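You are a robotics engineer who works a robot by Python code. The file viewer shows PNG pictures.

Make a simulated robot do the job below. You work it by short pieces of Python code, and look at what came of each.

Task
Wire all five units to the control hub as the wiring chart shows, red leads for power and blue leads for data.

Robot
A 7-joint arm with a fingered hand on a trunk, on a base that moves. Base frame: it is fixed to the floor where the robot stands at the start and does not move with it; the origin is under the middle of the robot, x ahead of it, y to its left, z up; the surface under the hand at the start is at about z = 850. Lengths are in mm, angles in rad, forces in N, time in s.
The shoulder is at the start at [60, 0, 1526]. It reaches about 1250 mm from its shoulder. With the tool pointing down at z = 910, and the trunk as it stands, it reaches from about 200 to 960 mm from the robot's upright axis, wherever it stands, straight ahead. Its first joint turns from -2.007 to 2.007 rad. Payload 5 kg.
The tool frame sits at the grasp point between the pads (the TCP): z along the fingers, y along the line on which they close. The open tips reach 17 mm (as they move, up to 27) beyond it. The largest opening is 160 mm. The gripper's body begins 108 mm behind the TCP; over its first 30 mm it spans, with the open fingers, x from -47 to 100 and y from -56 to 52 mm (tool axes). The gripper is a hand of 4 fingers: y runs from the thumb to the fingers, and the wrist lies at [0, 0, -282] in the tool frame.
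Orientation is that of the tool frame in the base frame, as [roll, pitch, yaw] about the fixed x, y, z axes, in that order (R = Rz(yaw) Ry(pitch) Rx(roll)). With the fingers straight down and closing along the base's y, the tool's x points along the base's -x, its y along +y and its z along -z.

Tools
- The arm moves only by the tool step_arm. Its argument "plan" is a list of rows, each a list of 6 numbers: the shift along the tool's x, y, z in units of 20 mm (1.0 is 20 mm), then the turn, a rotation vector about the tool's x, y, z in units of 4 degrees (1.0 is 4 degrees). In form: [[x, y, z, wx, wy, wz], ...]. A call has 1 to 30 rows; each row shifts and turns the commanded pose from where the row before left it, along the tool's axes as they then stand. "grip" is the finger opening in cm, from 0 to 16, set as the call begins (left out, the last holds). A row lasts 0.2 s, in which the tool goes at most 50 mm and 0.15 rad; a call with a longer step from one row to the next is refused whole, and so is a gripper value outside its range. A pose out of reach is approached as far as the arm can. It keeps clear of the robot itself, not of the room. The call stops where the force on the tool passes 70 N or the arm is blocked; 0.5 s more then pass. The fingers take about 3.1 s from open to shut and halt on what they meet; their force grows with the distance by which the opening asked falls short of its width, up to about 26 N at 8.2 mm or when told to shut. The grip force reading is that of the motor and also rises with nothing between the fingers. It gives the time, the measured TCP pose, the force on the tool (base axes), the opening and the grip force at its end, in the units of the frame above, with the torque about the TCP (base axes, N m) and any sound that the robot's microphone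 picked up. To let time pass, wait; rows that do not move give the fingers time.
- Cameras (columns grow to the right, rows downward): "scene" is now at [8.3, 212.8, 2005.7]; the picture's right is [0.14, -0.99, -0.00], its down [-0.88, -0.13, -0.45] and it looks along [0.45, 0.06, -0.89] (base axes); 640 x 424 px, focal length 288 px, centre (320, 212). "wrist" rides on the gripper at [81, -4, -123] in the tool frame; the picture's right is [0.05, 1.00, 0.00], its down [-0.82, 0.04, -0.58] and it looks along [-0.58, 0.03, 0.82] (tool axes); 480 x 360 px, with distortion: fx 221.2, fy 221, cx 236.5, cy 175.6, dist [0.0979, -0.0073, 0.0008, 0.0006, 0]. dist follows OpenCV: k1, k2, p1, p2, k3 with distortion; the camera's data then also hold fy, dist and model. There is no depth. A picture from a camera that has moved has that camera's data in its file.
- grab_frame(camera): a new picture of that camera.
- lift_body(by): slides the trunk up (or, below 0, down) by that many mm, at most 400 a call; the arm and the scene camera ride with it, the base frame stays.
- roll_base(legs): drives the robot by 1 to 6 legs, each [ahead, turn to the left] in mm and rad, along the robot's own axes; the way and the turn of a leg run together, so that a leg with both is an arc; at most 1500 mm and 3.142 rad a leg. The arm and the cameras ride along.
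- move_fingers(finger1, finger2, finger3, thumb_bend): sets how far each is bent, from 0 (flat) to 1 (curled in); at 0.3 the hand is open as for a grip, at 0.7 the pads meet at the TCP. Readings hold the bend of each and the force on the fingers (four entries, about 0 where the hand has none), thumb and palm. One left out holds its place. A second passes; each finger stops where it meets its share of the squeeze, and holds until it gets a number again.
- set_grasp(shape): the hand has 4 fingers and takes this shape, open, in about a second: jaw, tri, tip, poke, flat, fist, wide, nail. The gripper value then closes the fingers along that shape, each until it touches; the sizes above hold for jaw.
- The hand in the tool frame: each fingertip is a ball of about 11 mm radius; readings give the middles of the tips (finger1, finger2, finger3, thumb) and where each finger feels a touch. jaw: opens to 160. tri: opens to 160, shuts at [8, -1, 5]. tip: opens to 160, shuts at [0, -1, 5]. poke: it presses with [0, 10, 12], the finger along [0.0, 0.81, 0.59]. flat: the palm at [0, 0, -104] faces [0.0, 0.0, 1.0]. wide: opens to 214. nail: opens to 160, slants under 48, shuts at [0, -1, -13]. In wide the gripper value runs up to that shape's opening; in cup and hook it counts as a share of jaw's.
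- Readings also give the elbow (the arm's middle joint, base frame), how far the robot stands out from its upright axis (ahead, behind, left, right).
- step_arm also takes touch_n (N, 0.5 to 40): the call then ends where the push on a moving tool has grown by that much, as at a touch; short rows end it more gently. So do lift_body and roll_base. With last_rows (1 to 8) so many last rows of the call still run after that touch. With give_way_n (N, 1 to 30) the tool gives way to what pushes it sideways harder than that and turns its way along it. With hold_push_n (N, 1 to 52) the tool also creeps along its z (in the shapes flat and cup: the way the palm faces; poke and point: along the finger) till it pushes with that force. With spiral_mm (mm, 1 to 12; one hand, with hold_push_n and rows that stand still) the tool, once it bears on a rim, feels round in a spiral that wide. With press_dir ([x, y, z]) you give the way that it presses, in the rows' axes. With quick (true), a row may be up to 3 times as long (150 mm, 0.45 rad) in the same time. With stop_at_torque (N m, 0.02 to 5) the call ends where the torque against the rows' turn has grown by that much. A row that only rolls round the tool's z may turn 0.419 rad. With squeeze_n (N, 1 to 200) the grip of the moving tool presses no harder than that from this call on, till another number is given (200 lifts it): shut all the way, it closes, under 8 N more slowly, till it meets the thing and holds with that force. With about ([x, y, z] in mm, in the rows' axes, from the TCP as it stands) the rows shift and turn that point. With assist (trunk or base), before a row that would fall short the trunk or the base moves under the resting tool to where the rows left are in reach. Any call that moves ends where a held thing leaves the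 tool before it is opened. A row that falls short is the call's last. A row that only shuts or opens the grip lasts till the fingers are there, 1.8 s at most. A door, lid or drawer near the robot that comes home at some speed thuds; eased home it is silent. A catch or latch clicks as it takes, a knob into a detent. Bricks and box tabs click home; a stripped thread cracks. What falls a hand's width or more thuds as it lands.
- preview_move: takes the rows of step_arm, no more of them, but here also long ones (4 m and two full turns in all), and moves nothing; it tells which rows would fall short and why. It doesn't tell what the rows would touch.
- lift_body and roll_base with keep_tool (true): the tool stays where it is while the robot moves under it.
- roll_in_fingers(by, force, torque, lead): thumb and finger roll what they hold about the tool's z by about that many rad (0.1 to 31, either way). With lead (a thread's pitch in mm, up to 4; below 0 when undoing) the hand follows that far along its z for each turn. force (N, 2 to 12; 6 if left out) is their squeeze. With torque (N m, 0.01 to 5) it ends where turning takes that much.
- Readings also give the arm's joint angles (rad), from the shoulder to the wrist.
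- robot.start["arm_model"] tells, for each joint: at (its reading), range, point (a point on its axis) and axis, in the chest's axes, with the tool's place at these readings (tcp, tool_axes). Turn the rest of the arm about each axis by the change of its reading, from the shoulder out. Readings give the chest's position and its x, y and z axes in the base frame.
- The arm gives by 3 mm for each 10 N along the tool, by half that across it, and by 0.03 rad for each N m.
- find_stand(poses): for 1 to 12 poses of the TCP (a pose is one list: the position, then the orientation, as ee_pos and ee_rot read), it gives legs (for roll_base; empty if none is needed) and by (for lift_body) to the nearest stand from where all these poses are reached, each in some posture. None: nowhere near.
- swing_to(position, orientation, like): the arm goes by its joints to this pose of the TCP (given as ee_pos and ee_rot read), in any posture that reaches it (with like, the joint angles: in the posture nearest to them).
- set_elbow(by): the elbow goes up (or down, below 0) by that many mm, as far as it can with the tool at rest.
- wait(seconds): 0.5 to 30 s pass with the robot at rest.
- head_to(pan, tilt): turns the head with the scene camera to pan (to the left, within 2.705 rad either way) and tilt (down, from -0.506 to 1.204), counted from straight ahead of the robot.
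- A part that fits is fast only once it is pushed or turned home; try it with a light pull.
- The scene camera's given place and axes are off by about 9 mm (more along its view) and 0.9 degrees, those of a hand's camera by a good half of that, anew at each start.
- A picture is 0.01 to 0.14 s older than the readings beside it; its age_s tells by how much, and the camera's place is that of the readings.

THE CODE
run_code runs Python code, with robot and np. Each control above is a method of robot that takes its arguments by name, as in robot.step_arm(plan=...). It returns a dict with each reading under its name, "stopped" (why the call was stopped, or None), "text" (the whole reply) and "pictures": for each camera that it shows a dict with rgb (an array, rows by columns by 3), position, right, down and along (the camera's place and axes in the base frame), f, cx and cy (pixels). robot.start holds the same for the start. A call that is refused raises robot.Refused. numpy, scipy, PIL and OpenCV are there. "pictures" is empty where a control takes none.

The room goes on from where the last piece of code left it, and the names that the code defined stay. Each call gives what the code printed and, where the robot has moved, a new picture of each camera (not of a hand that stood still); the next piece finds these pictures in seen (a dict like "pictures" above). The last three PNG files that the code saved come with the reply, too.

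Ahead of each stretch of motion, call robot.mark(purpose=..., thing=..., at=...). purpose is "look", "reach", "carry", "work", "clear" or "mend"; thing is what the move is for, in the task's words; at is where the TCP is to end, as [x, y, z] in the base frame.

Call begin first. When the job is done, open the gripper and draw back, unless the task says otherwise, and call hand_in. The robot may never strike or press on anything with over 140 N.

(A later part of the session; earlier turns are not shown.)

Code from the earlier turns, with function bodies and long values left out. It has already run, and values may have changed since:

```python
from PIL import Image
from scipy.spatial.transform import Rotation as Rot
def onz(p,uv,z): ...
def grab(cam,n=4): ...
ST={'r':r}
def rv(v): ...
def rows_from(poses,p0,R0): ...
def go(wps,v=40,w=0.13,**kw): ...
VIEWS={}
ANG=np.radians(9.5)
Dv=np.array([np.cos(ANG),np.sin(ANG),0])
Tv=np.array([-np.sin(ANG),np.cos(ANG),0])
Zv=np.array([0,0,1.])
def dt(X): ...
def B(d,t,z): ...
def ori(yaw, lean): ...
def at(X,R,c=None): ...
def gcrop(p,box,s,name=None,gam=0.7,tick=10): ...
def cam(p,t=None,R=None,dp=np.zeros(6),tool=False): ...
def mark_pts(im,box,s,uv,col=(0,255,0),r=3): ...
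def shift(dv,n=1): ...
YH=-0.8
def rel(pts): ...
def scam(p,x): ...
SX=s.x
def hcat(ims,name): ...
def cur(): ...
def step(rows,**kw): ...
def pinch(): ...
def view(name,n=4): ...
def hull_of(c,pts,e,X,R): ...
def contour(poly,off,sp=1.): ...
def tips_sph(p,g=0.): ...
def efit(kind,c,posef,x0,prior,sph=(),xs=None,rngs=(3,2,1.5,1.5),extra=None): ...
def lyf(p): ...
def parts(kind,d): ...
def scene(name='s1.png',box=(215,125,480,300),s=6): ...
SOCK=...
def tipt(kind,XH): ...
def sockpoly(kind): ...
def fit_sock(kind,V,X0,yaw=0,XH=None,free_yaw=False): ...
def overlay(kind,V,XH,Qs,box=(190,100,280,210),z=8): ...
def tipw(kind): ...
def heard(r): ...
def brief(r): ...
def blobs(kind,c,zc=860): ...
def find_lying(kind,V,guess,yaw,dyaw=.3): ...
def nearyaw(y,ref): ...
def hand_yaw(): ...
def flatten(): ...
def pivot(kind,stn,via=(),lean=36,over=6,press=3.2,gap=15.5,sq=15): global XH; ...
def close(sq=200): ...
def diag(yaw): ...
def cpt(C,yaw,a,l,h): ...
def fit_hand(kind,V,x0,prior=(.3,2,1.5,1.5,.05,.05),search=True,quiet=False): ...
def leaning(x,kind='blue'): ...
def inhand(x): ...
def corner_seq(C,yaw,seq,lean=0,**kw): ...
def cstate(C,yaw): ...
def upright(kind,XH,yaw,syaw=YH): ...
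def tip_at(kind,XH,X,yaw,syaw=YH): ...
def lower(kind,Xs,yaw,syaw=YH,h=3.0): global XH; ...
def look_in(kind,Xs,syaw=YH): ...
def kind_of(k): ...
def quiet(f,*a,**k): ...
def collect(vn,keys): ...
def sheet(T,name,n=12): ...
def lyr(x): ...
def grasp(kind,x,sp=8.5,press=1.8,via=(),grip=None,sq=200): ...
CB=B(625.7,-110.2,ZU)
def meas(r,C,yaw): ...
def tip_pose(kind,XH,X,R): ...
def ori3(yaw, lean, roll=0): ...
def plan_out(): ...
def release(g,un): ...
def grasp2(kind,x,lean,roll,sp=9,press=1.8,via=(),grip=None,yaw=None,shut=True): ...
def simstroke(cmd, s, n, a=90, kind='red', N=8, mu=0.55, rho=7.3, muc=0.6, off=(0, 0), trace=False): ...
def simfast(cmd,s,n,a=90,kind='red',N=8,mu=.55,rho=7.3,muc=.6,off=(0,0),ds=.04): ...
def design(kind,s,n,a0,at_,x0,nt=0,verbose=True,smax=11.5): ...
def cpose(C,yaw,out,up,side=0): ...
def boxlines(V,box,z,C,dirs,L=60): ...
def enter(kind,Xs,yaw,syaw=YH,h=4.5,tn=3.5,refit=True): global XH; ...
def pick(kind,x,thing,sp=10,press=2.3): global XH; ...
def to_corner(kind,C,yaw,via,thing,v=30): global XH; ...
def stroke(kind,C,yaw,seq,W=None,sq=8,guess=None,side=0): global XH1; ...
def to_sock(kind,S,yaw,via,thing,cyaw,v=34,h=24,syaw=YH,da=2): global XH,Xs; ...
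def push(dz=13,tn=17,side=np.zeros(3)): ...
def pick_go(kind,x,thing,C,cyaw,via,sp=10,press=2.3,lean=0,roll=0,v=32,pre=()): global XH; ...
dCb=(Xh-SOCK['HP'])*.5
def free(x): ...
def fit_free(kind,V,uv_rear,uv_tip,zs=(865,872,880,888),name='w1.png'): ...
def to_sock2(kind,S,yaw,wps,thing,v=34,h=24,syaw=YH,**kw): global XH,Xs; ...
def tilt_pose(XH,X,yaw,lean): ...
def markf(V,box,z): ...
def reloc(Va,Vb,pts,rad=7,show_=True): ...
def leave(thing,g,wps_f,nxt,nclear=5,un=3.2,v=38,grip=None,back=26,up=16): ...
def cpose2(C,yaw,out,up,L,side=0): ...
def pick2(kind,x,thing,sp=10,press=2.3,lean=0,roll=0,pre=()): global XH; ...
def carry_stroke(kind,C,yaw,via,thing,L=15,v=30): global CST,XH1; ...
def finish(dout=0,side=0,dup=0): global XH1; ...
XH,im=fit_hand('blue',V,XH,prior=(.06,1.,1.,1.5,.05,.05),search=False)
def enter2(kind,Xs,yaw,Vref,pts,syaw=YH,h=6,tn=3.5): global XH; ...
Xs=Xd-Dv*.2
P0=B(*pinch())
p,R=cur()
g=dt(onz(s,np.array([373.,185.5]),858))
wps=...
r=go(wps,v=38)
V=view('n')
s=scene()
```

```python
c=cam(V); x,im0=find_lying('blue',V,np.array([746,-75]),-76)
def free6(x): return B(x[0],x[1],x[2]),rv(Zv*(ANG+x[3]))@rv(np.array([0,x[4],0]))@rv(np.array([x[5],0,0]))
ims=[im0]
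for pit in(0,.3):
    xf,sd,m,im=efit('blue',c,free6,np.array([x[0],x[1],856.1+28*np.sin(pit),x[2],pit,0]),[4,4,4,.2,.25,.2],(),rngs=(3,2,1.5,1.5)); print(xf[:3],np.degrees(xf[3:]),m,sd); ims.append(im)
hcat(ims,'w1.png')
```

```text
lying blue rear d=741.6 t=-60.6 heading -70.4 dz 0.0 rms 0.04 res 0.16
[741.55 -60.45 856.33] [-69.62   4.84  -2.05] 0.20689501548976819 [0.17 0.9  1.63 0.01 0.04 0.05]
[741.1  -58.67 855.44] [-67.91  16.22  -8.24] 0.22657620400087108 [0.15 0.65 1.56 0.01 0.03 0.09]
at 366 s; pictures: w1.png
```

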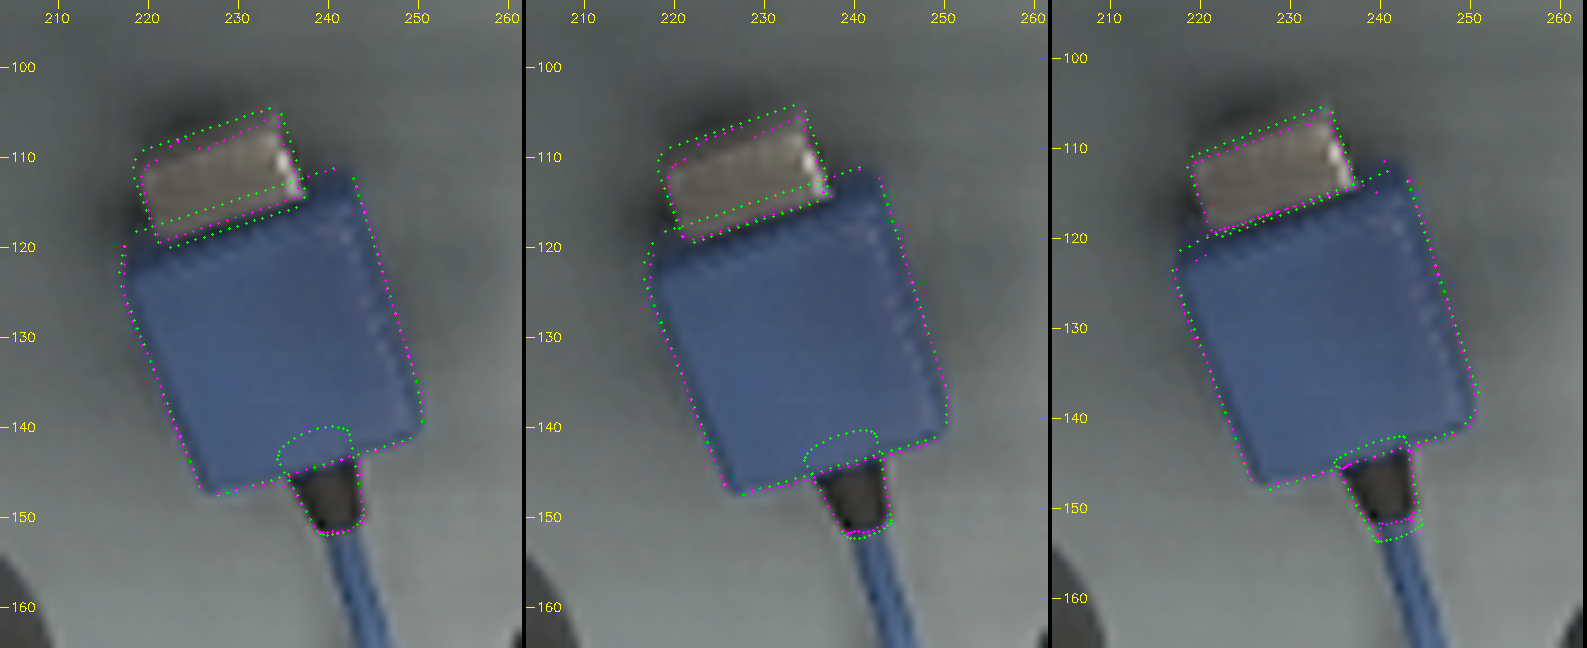

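```python
robot.mark(purpose='reach',thing='blue lead from the PUMP: second plug',at=[float(v) for v in B(745,-70,868)])
r=robot.move_fingers(finger1=.27,finger3=.27); ST['r']=r; print(r['fingertips'])
C2=CB+dCb+ori(134.2,0)[:,1]*.3
if abs(r['fingertips'][1][1]-r['fingertips'][3][1]-56)<4:
    r=pick2('blue',x,'blue lead from the PUMP: second plug',sp=10.2,press=2.2)
    if r: r=carry_stroke('blue',C2,120,[at(B(715,-105,925),ori(113,6))],'blue plug',L=14,v=24)
```

```text
[[30.0, 96.9, 3.1], [-0.1, 28.4, 6.5], [-30.0, 97.8, 2.6], [-0.7, -29.9, 3.7]]
at [744.62 -70.75 870.15] [0.3, 0.4, -0.2]
lying blue rear d=742.4 t=-61.0 heading -70.2 dz -0.2 rms 0.05 res 0.17
corr [0.94 0.07 0.  ]
bench at [745.49 -69.96 864.48] [None, [-1.9, 26.4, 18.6], None, None] True
stopped None | time_s 371.8 | force [1.1, 0.5, 3.2] | mean force [5.0, 0.95, 3.35] | opening 21.8 | finger forces [0.0, 24.3, 0.0, 0.0, 27.7, 0.0] | touch [None, [-0.3, 13.3, 6.1], None, [-0.7, -14.5, 6.6]] | 
held 87.74014705899592 [10.06  6.54  0.27] [0.31 1.37]
STOPPED stopped in row 5: the held thing left the tool; the commanded pose is now the measured one
stopped stopped in row 5: the held thing left the tool; the commanded pose is now the measured one | time_s 373.1 | force [-0.5, 2.2, 0.6] | opening 1.5 | finger forces [0.0, 0.0, 0.1, 0.0, 0.0, 0.0] | 
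[[30.2, 123.2, -13.6], [0.1, 10.1, 6.0], [-29.7, 122.0, -13.0], [0.1, -13.2, 3.7]]
at 373 s; pictures: scene, wrist, w0.png
```

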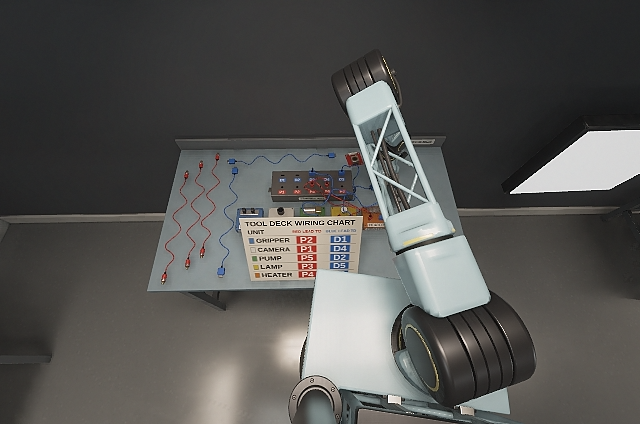

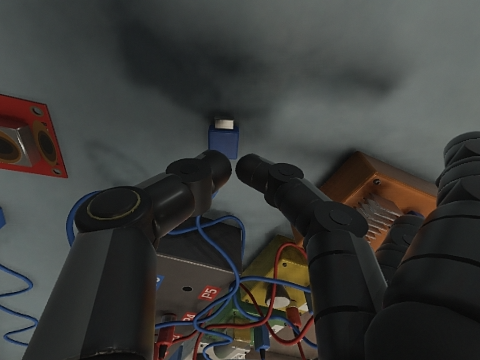

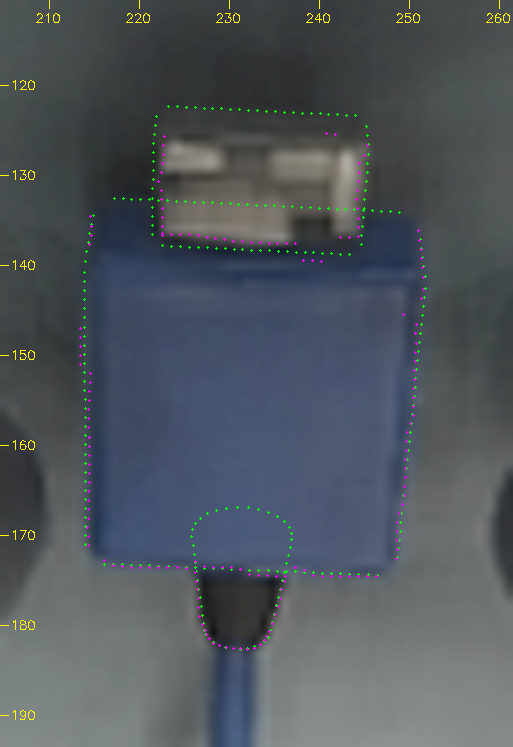

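```python
print(pinch(),hand_yaw()); Vg=VIEWS['g']
robot.mark(purpose='mend',thing='blue lead from the PUMP: second plug',at=[float(v) for v in B(735,-80,868)])
r=step([[0]*6],grip=3.4); V=view('n'); b=blobs('blue',cam(V)); print(b)
x,im=find_lying('blue',V,np.array([735,-80]),-70); hcat([im,gcrop(Vg,(195,105,285,215),6)],'w1.png')
```

```text
[735.31 -79.63 906.62] 111.12701686072137
[array([742.12, -68.86, 860.  ])]
lying blue rear d=737.0 t=-55.8 heading -69.6 dz 0.3 rms 0.05 res 0.23
at 374 s; pictures: scene, wrist, w1.png
```

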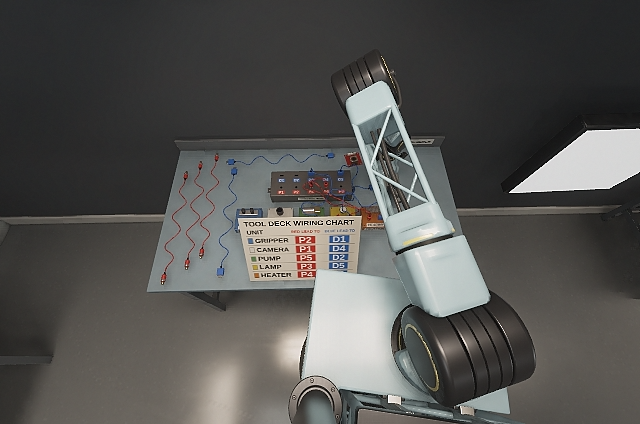

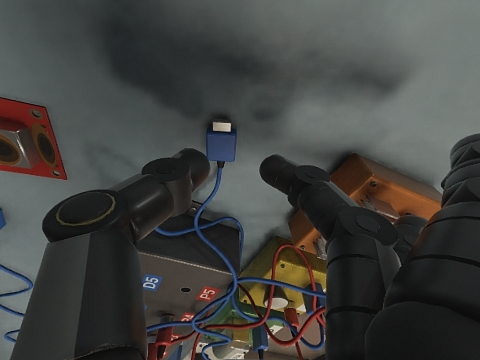

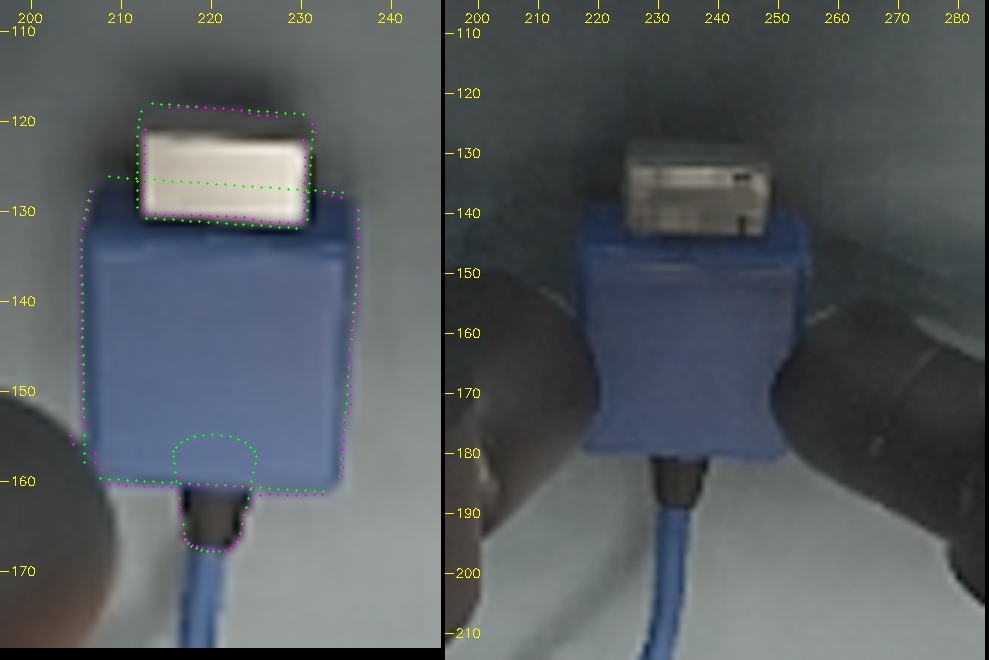

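```python
r=robot.move_fingers(finger1=.29,finger3=.29); ST['r']=r
cc=np.array([0,-.8,4.4]); P=B(x[0]+10*np.cos(x[2]),x[1]+10*np.sin(x[2]),0); Rk=ori(110.4,0); Pe=B(776,-55,866.5)
r=go([at(P+Zv*886,Rk,cc),at(P+Zv*867,Rk,cc)],v=22); brief(r)
r=go([at(Pe,ori(115,0),cc)],v=9); brief(r)
V=view('n'); x,im=find_lying('blue',V,np.array([774,-60]),-65); Image.fromarray(im).save('w1.png')
```

```text
stopped None | time_s 376.6 | force [-0.7, -0.3, -0.8] | opening 111.4 | finger forces [0.0, 0.1, 0.0, 0.0, 0.0, 0.0] | 
stopped None | time_s 378.1 | force [-0.2, 0.7, 0.5] | opening 111.4 | finger forces [0.1, 0.1, 0.1, 0.1, 0.0, 0.0] | 
lying blue rear d=764.0 t=-46.1 heading -57.9 dz 0.0 rms 0.07 res 0.15
at 378 s; pictures: scene, wrist, w1.png
```

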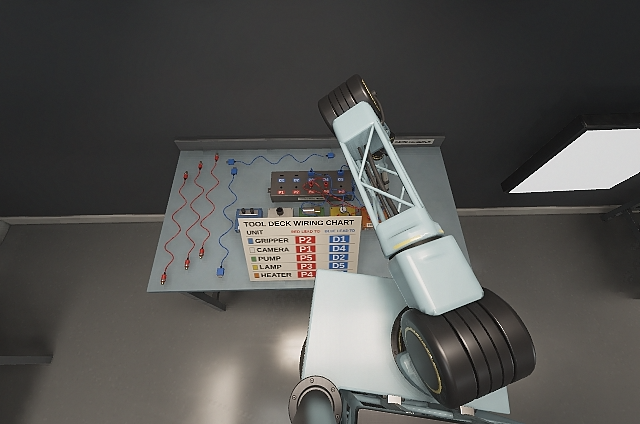

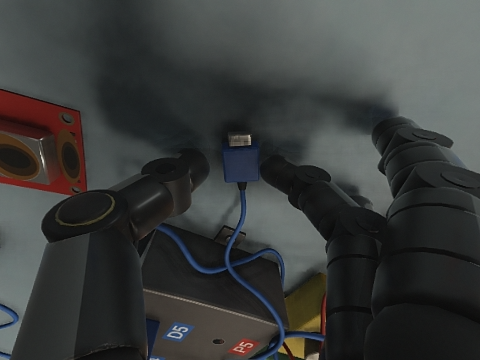

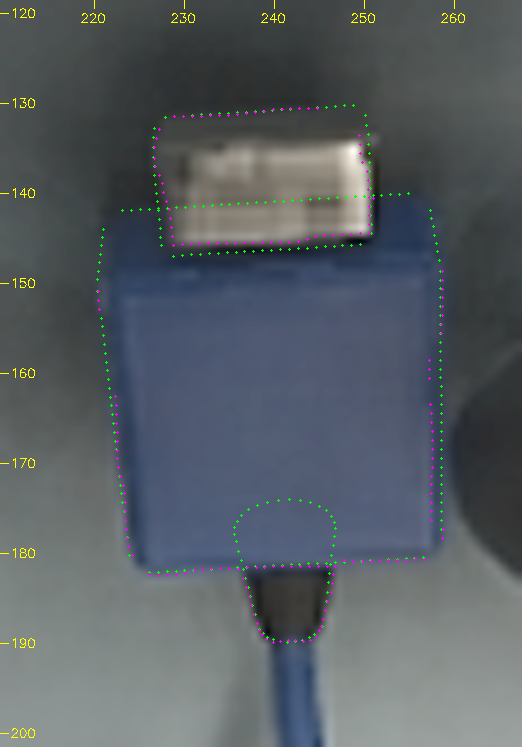

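```python
def pinch_here(kind,x2,sp=10.2,press=2.6,lean=0,roll=0):
    global XH
    c=np.array([0,-0.8,4.4]); P2=B(x2[0]+sp*np.cos(x2[2]),x2[1]+sp*np.sin(x2[2]),0); R2=ori3(np.degrees(x2[2])+180,lean,roll); p,Rc=cur(); z=pinch()[2]
    r=step(rows_from([at(P2+Zv*(z-k),R2,c) for k in np.arange(0,z-857,2.7)],p,Rc),touch_n=3); print('bench at',pinch(),r.get('touch'),r['stopped'] is not None)
    r=step(shift((0,0,-press),1)); r=close(200)
    V=view('g',1); ct=cam(V,tool=True)
    XH,sd,m,im=efit(kind,ct,inhand,np.array([np.radians(90+lean),sp-1,5.5 if kind=='red' else 6.3,-1,0,0]),(.03,2,1.,1.5,.08,.001 if kind=='red' else .05),tips_sph(V,1),rngs=(2.5,1.5)); print('held',np.degrees(XH[0]),XH[1:4],np.degrees(XH[4:]),r['fingertips'])
    return r if r['fingertips'][1][1]-r['fingertips'][3][1]>(28 if kind=='red' else 38) else None
r=pinch_here('blue',x,press=3.0,roll=.8)
if r: r=carry_stroke('blue',C2,122,[at(B(725,-85,915),ori(122,6))],'blue plug',L=14,v=24)
```

```text
bench at [770.16 -54.55 864.52] [None, None, None, [1.1, -33.8, 18.8]] True
stopped None | time_s 380.8 | force [0.7, 0.6, 4.5] | mean force [0.59, 0.97, 4.89] | opening 21.9 | finger forces [0.0, 20.3, 0.1, 0.1, 24.0, 0.0] | touch [None, [0.2, 11.1, 6.8], None, [0.5, -16.9, 8.0]] | 
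held 87.9555532912364 [ 9.07  6.43 -1.19] [-0.43 -1.15] [[30.2, 116.1, -6.9], [-0.1, 18.6, 6.4], [-30.2, 119.1, -10.2], [0.4, -23.8, 3.9]]
stopped None | time_s 385.0 | force [0.9, -1.1, 2.1] | opening 19.5 | finger forces [0.0, 5.3, 0.0, 0.0, 5.0, 0.0] | touch [None, [-0.1, 11.1, 5.0], None, [-0.3, -15.3, 2.9]] | 
[-0.2, 16.2, 6.4] [-0.5, -21.5, 2.7] [-0.264, 1.346, -0.374, 1.717, -1.876, -0.443, -1.801]
in hand a=51.2 s=9.3 n=3.7 y=-1.2 yaw=1.5 roll=-0.5 (sd a 1.3, res 0.13)
at 385 s; pictures: scene, wrist, w1.png
```

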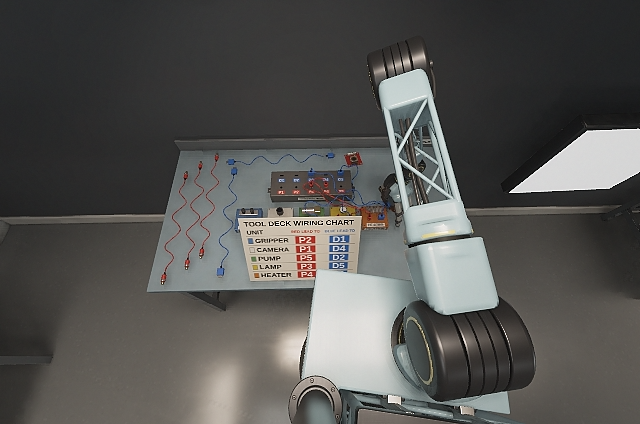

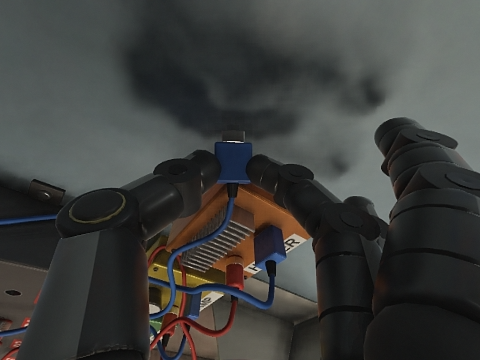

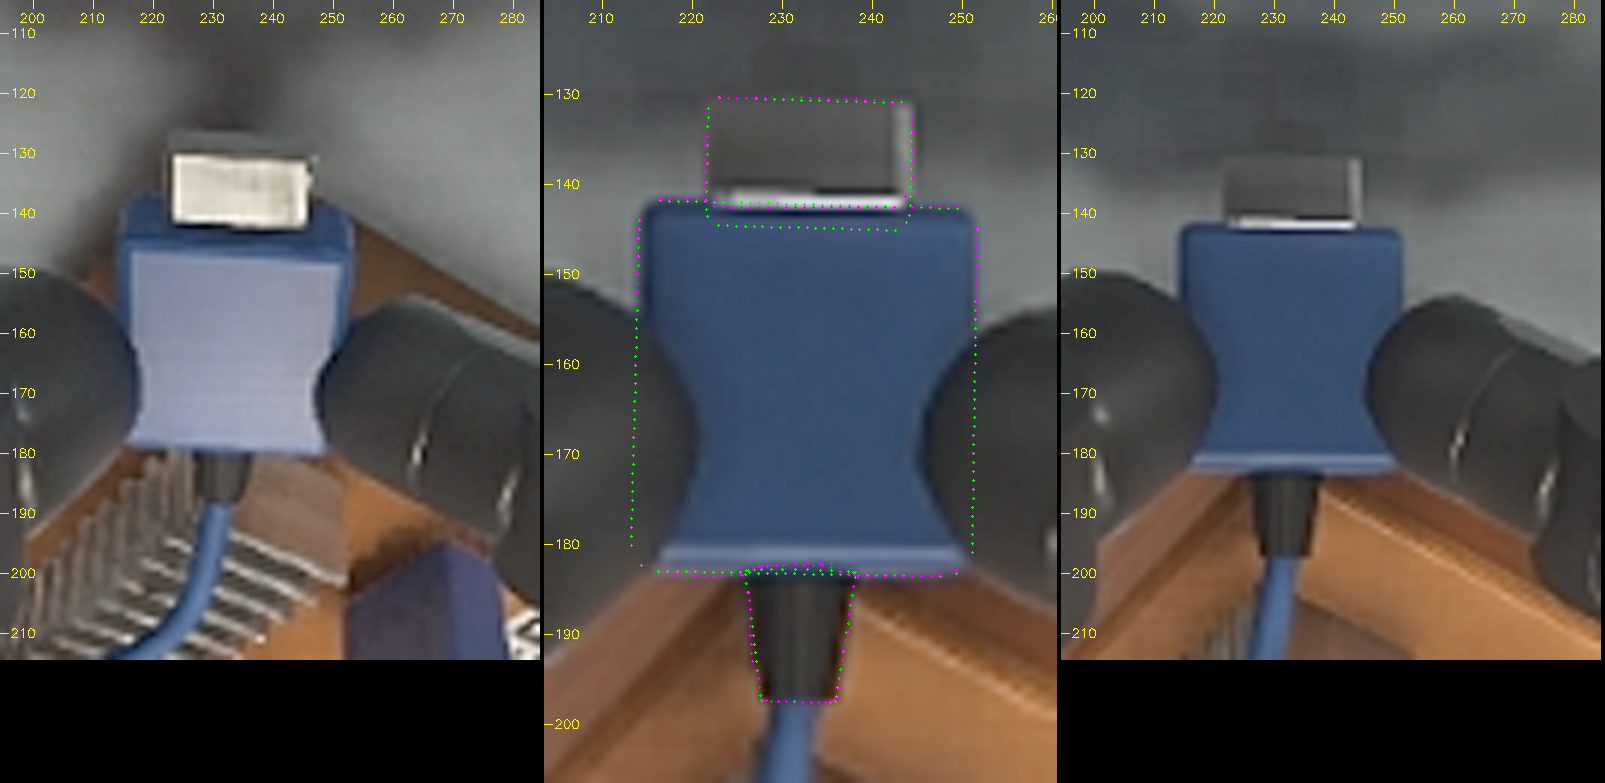

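```python
r=finish(dout=0)
```

```text
stopped None | time_s 388.6 | force [1.9, -2.1, 0.3] | opening 15.4 | finger forces [0.0, 6.0, 0.0, 0.0, 6.4, 0.1] | touch [None, [0.3, 13.0, 5.7], None, [0.5, -14.0, 4.4]] | 
measured P out 8.7 up -6.3 side 0.2
[0.5, 16.9, 6.4] [-0.7, -20.4, 3.7]
in hand a=15.0 s=7.7 n=-1.7 y=-1.0 yaw=2.3 roll=3.9 (sd a 1.1, res 0.09)
at 389 s; pictures: scene, wrist, w1.png
```

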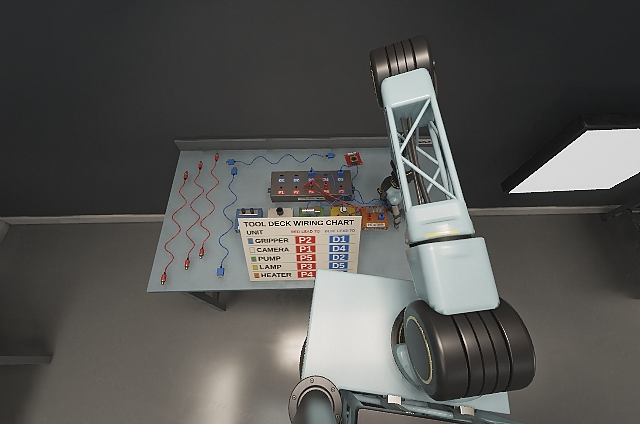

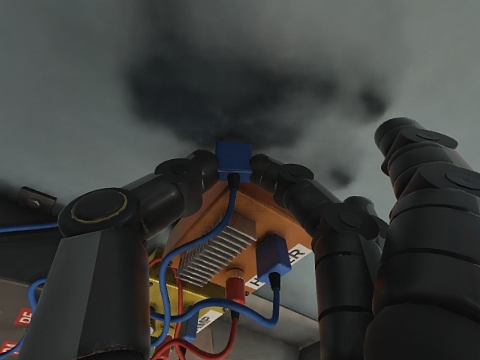

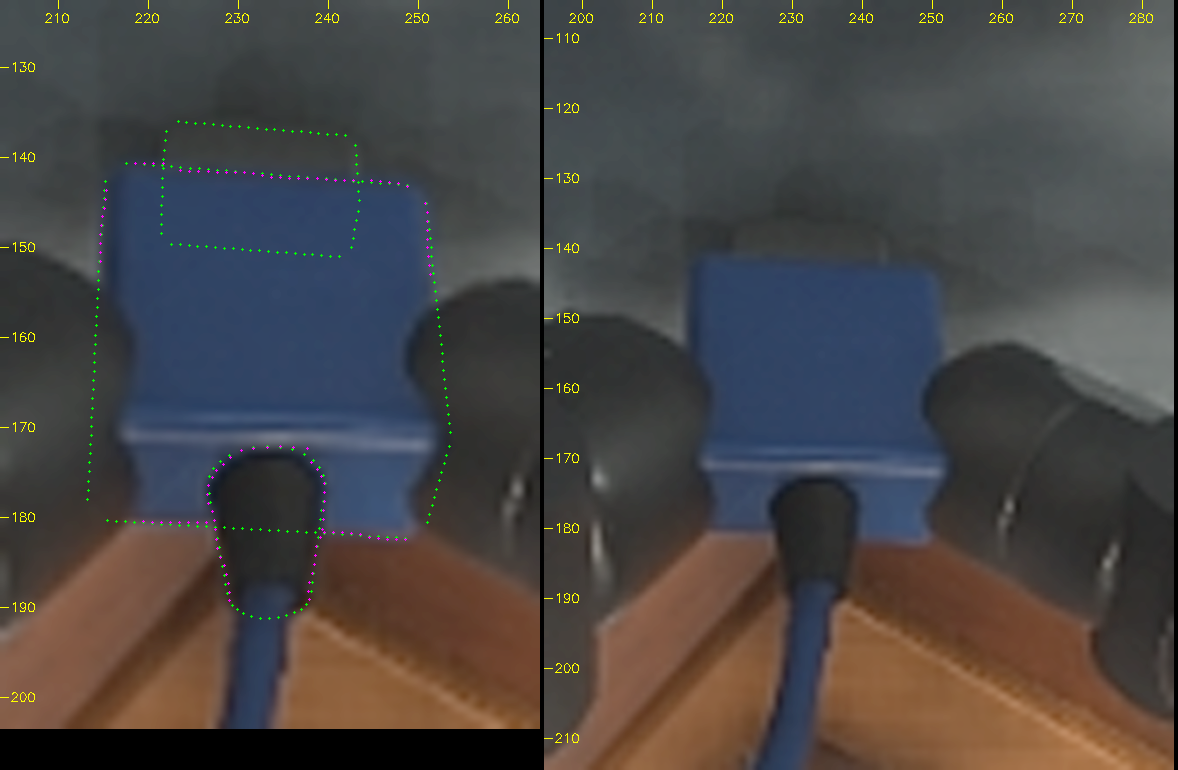

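```python
P0=B(*pinch())
r=to_sock('blue',SOCK['D2'],180,[at(P0+diag(122)*14+Zv*80,ori(126,2)),at(B(700,-40,1065),ori(145,9)),at(B(765,160,1085),ori(168,16)),at(B(784,274,1025),ori(179,19))],'blue lead from the PUMP: second plug to hub socket D2',122,da=5,v=36)
```

```text
stopped None | time_s 395.2 | force [0.5, -0.2, -0.3] | opening 16.3 | finger forces [0.1, 24.2, 0.0, 0.0, 24.3, 0.0] | touch [None, [-0.2, 11.3, 5.9], None, [-0.2, -15.6, 3.7]] | 
[[29.8, 95.0, 4.3], [0.5, 16.9, 6.4], [-30.9, 94.8, 3.7], [0.0, -21.0, 2.5]] [-0.717, 1.56, -0.534, 0.791, -2.478, -1.272, -1.518] [451.6, 313.8, 1481.7]
in hand a=23.0 s=6.1 n=-0.7 y=-1.3 yaw=2.9 roll=2.7 (sd a 0.9, res 0.12)
socket [780.55 278.5  910.3 ] off map [-1.57  0.05] yaw -1.5 grow -0.10 n 79 score 7.6
at 395 s; pictures: scene, wrist, w1.png
```

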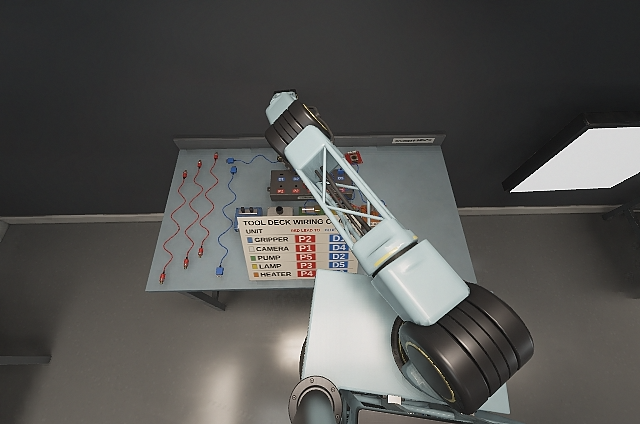

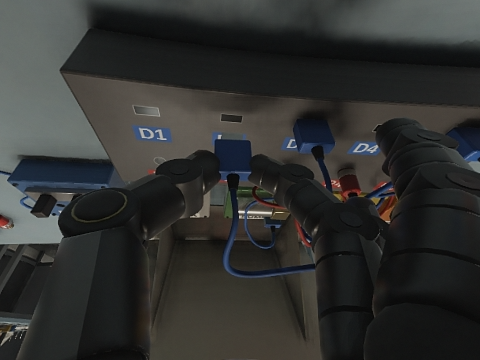

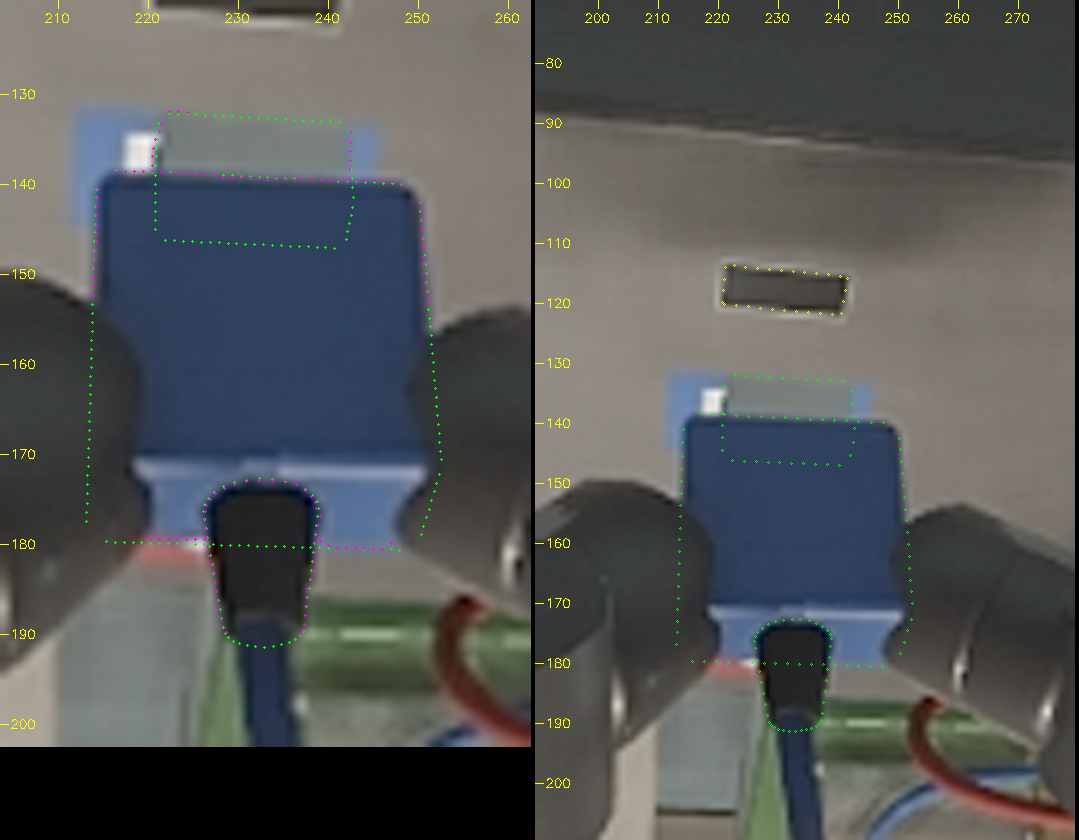

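```python
robot.mark(purpose='work',thing='blue plug into hub socket D2',at=[float(v) for v in tip_at('blue',XH,Xs-Zv*8.7,180)[0]])
r,Xs=enter('blue',Xs,180,syaw=-1.3,h=6)
```

```text
in hand a=23.4 s=6.1 n=-0.6 y=-1.3 yaw=2.9 roll=1.7 (sd a 0.6, res 0.10)
socket [773.38 276.86 910.3 ] off map [-7.18 -1.65] yaw -1.3 grow 0.00 n 0 score 4.9
correction [ 0.21  0.73 -3.77]
stopped stopped in row 4: the force on the tool changed by as much as was asked; the commanded pose now lies on the row's line, as far along as the tool got | time_s 397.6 | force [0.5, -1.0, 1.4] | opening 16.3 | finger forces [0.1, 25.0, 0.0, 0.0, 23.7, 0.0] | touch [None, [-0.1, 11.1, 5.6], None, [-0.3, -15.2, 3.9]] | 
in hand a=23.4 s=6.0 n=-0.5 y=-1.2 yaw=2.5 roll=1.8 (sd a 0.9, res 0.09)
tip-socket [ 0.48  0.91 -0.44]
at 398 s; pictures: scene, wrist, w1.png
```

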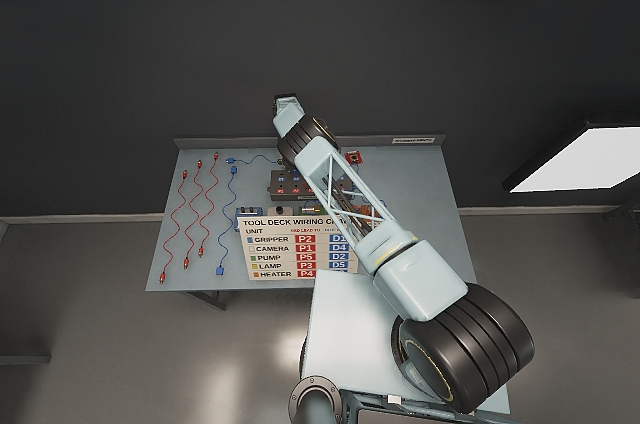

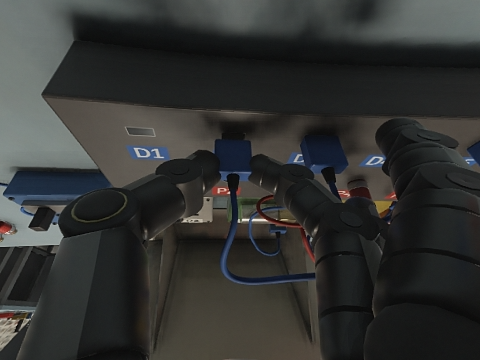

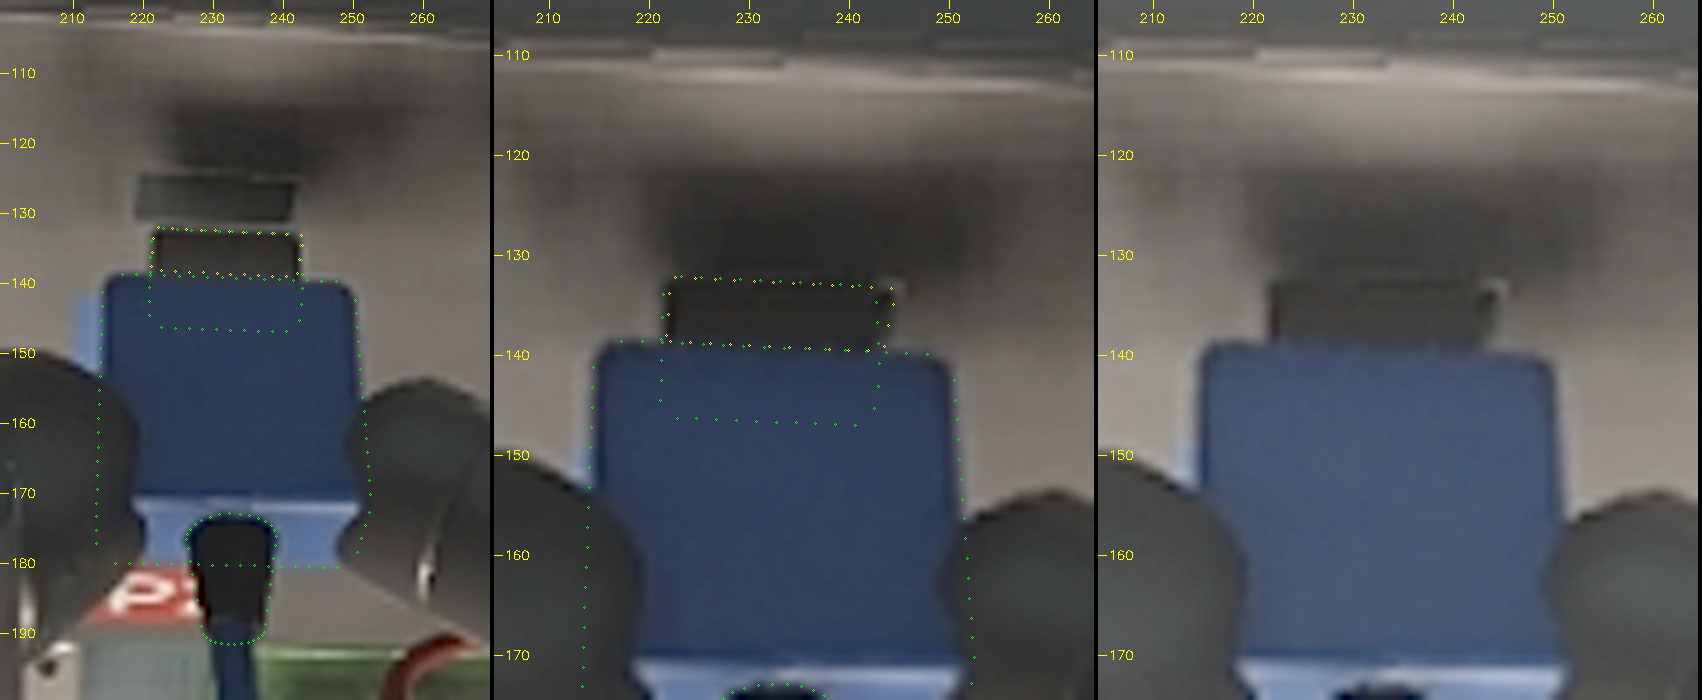

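```python
r=step(rel([-Tv*.7-Dv*.2,-Tv*1.0-Dv*.3-Zv*1.2,-Tv*.9-Dv*.3-Zv*2.6]),touch_n=6); brief(r)
V=view('in'); p,R=cur(); print('tip-socket',dt(p+R@tipt('blue',XH)[0]-Xs)); hcat([overlay('blue',V,XH,None,(205,105,265,175),10),gcrop(V,(205,105,265,175),10,gam=.5)],'w1.png')
```

```text
stopped None | time_s 398.4 | force [0.6, 0.1, 3.2] | opening 16.3 | finger forces [0.0, 24.6, 0.0, 0.0, 24.9, 0.0] | touch [None, [0.7, 11.6, 6.0], None, [0.5, -15.1, 3.8]] | 
tip-socket [-0.04 -0.16 -2.61]
at 398 s; pictures: scene, wrist, w1.png
```

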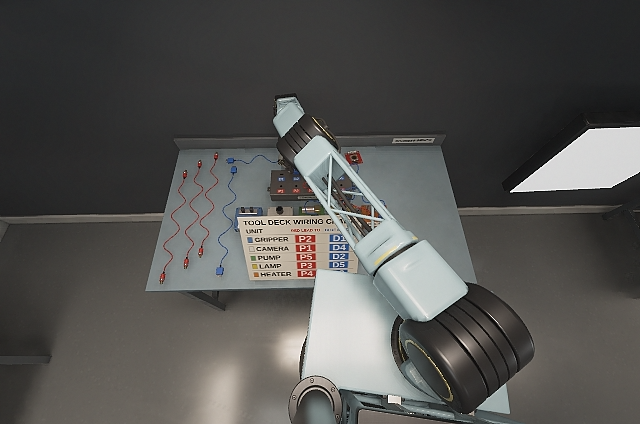

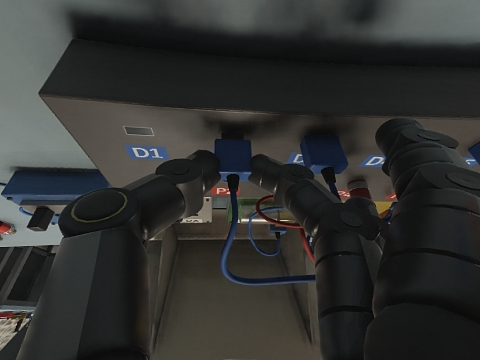

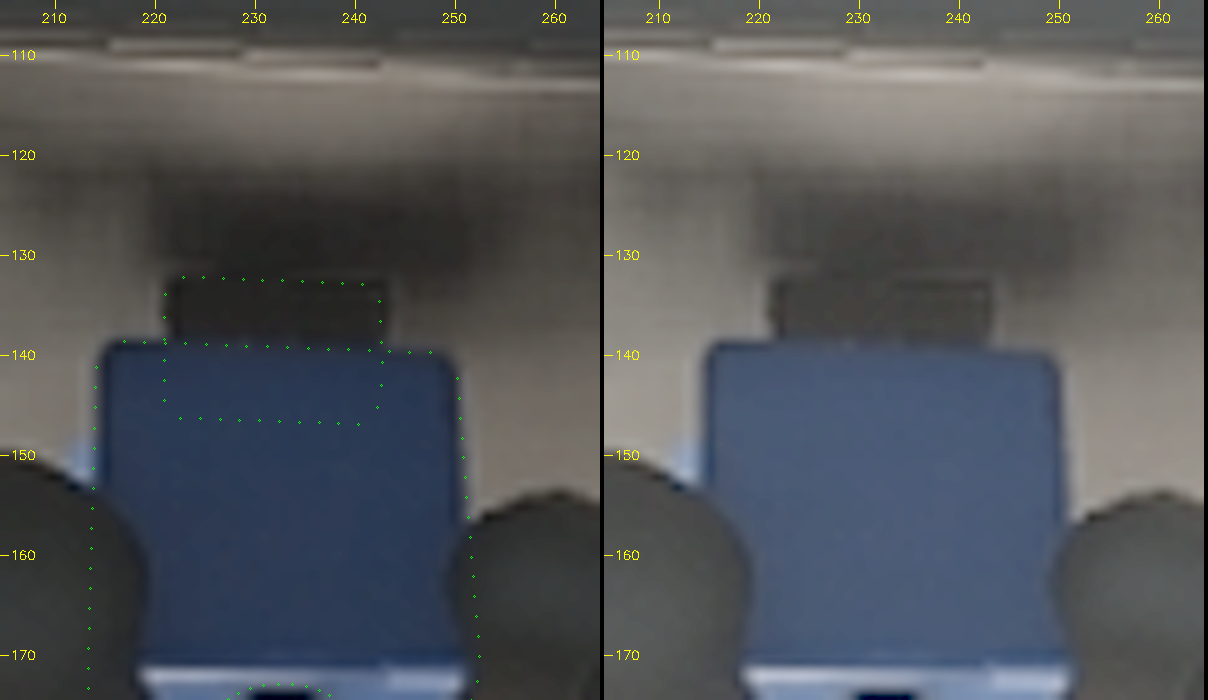

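```python
V=view('in',10); X1,sy,Q1=fit_sock('blue',V,SOCK['D1'],-1,XH,free_yaw=True); Xd=X1+SOCK['D2']-SOCK['D1']; c=cam(V)
Q=contour(*hull_of(c,sockpoly('blue'),0,Xd,rv(Zv*(ANG+np.radians(YH)))),1.)[0]
def enh(V,box,z,hi=110):
    q=dict(V); q['rgb']=np.clip((V['rgb'].astype(float)-10)*255/hi,0,255).astype(np.uint8); return gcrop(q,box,z,gam=.9)
box=(212,122,254,146); a=enh(V,box,18,60); b=a.copy(); mark_pts(b,box,18,Q,col=(255,255,0),r=1); box1=(118,120,162,144); d=gcrop(V,box1,17); mark_pts(d,box1,17,Q1,col=(255,255,0),r=1)
hcat([a,b],'w1.png'); Image.fromarray(d).save('w0.png'); p,R=cur(); print(dt(p+R@tipt('blue',XH)[0]-Xd),dt(np.array(ST['r']['ee_pos'])-p))
```

```text
socket [783.59 343.5  910.3 ] off map [ 0.62 -1.1 ] yaw -1.3 grow -0.15 n 95 score 6.4
[-2.23  0.99 -2.61] [-0.31 -0.88 -0.31]
at 398 s; pictures: w1.png, w0.png
```

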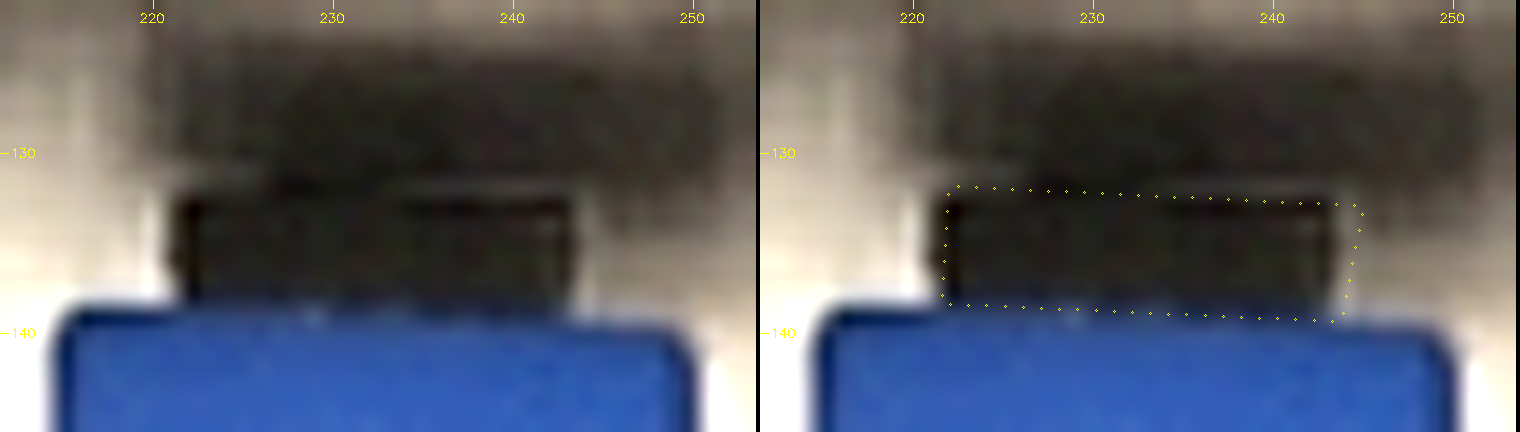

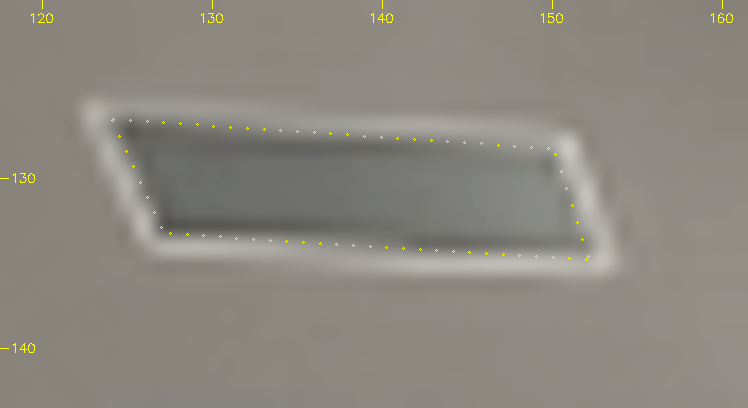

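```python
r=step(rel([Dv*.7-Zv*.3+Tv*.15,Dv*1.0-Zv*1.6+Tv*.15,Dv*.9-Zv*3.2+Tv*.15]),touch_n=7); brief(r)
V=view('in',6); hcat([enh(V,(212,118,254,150),16,70),gcrop(V,(118,118,162,150),16)],'w1.png')
```

```text
stopped None | time_s 399.5 | force [0.5, 0.2, 7.8] | opening 16.4 | finger forces [0.1, 25.1, 0.0, 0.0, 25.1, 0.1] | touch [None, [0.5, 11.2, 5.4], None, [0.1, -14.8, 4.6]] |
at 400 s; pictures: scene, wrist, w1.png
```

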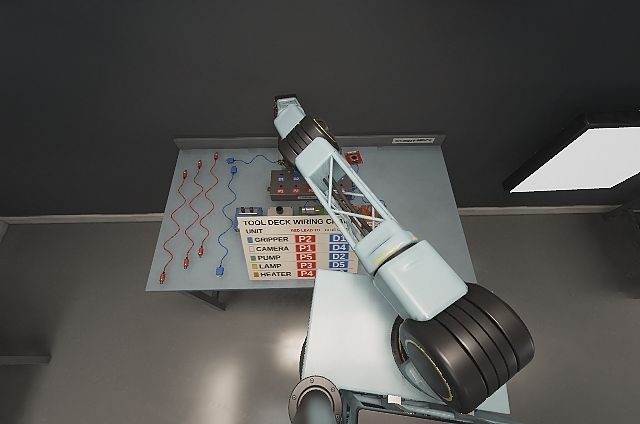

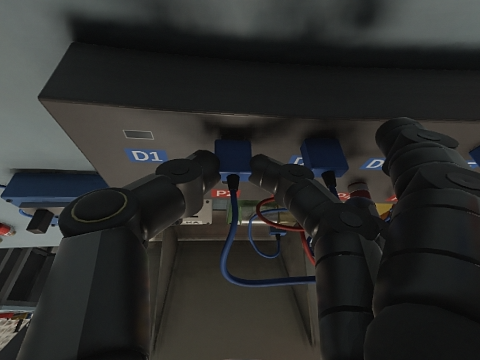

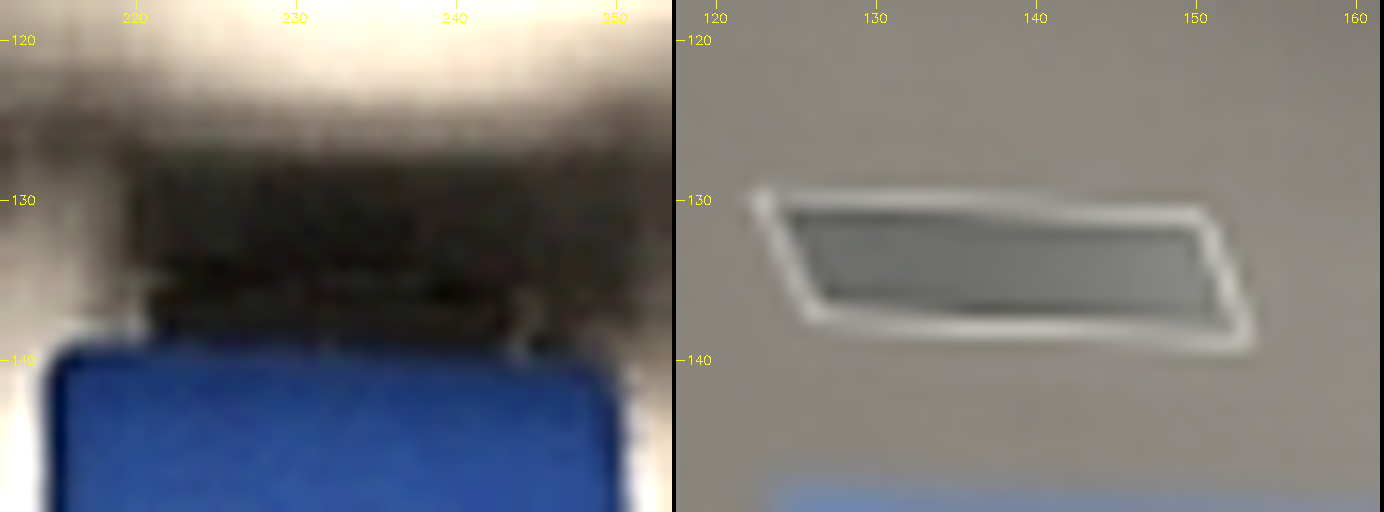

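```python
r=push(7.5,tn=11)
```

```text
stopped None | time_s 400.9 | force [-0.7, -1.4, 10.2] | opening 16.7 | finger forces [0.1, 26.7, 0.0, 0.0, 25.2, 0.1] | touch [None, [-0.2, 12.0, 5.7], None, [0.4, -14.0, 3.2]] | 
['heard: snap']
at 401 s; pictures: scene, wrist, w1.png
```

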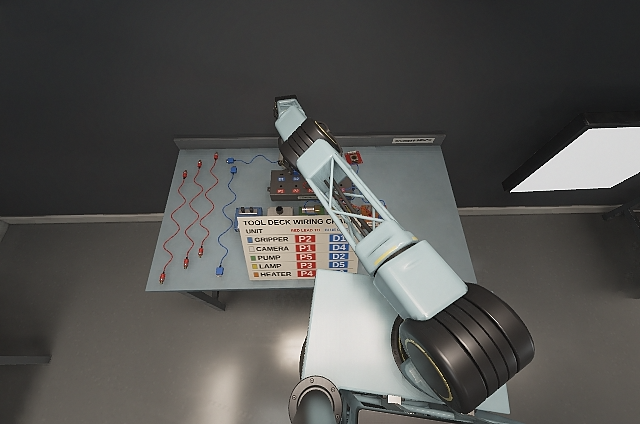

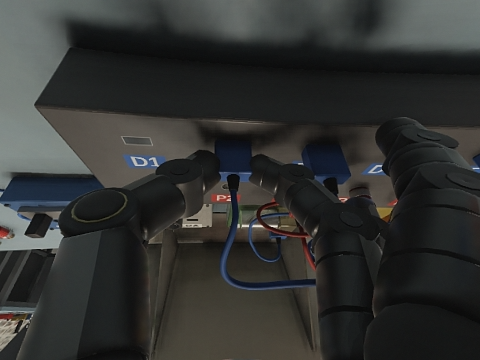

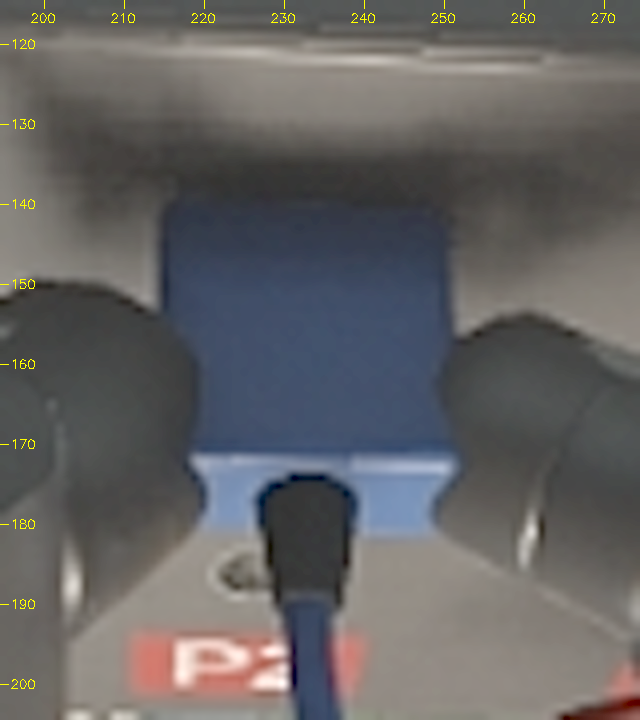

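```python
S0=grab('scene',4); sc=scam(S0,SX); hcat([gcrop(S0,(140,270,330,345),5,gam=.6,tick=20),gcrop(S0,(170,130,290,190),6,gam=.8,tick=20)],'w1.png')
for uv,z in(((222,309),0),((200,296),0),((213,309),0),((146,291),850),((230,148.5),850),((230,137),925),((177,149),850)): print(uv,z,dt(onz(sc,np.array(uv,float),z)).round(0))
print(ST['r']['stands out'],ST['r']['robot x, y, heading'])
Ps=[]
for d_,t_,yw,ln in((825,804,180,0),(880,744,180,0),(350,808,0,0),(370,585,0,0),(718,81,100,20),(781,146,180,20),(572,509,130,25)):
    p_,R_=at(B(d_,t_,864 if ln==0 else 925),ori(yw,ln)); Ps.append([float(v) for v in p_]+[float(v) for v in Rot.from_matrix(R_).as_euler('xyz')])
print(robot.find_stand(poses=Ps)['text'])
```

```text
(222, 309) 0 [346. 830.   0.]
(200, 296) 0 [435. 988.   0.]
(213, 309) 0 [348. 889.   0.]
(146, 291) 850 [295. 863. 850.]
(230, 148.5) 850 [983. 610. 850.]
(230, 137) 925 [991. 590. 925.]
(177, 149) 850 [989. 872. 850.]
[894.0, 310.0, 494.0, 350.0] [-2.4, -1.7, 0.002]
legs: [[0.0, 1.19], [403.9, 0.0], [0.0, -1.19]]
by: -100.0
at 401 s; pictures: scene, wrist, w1.png
```

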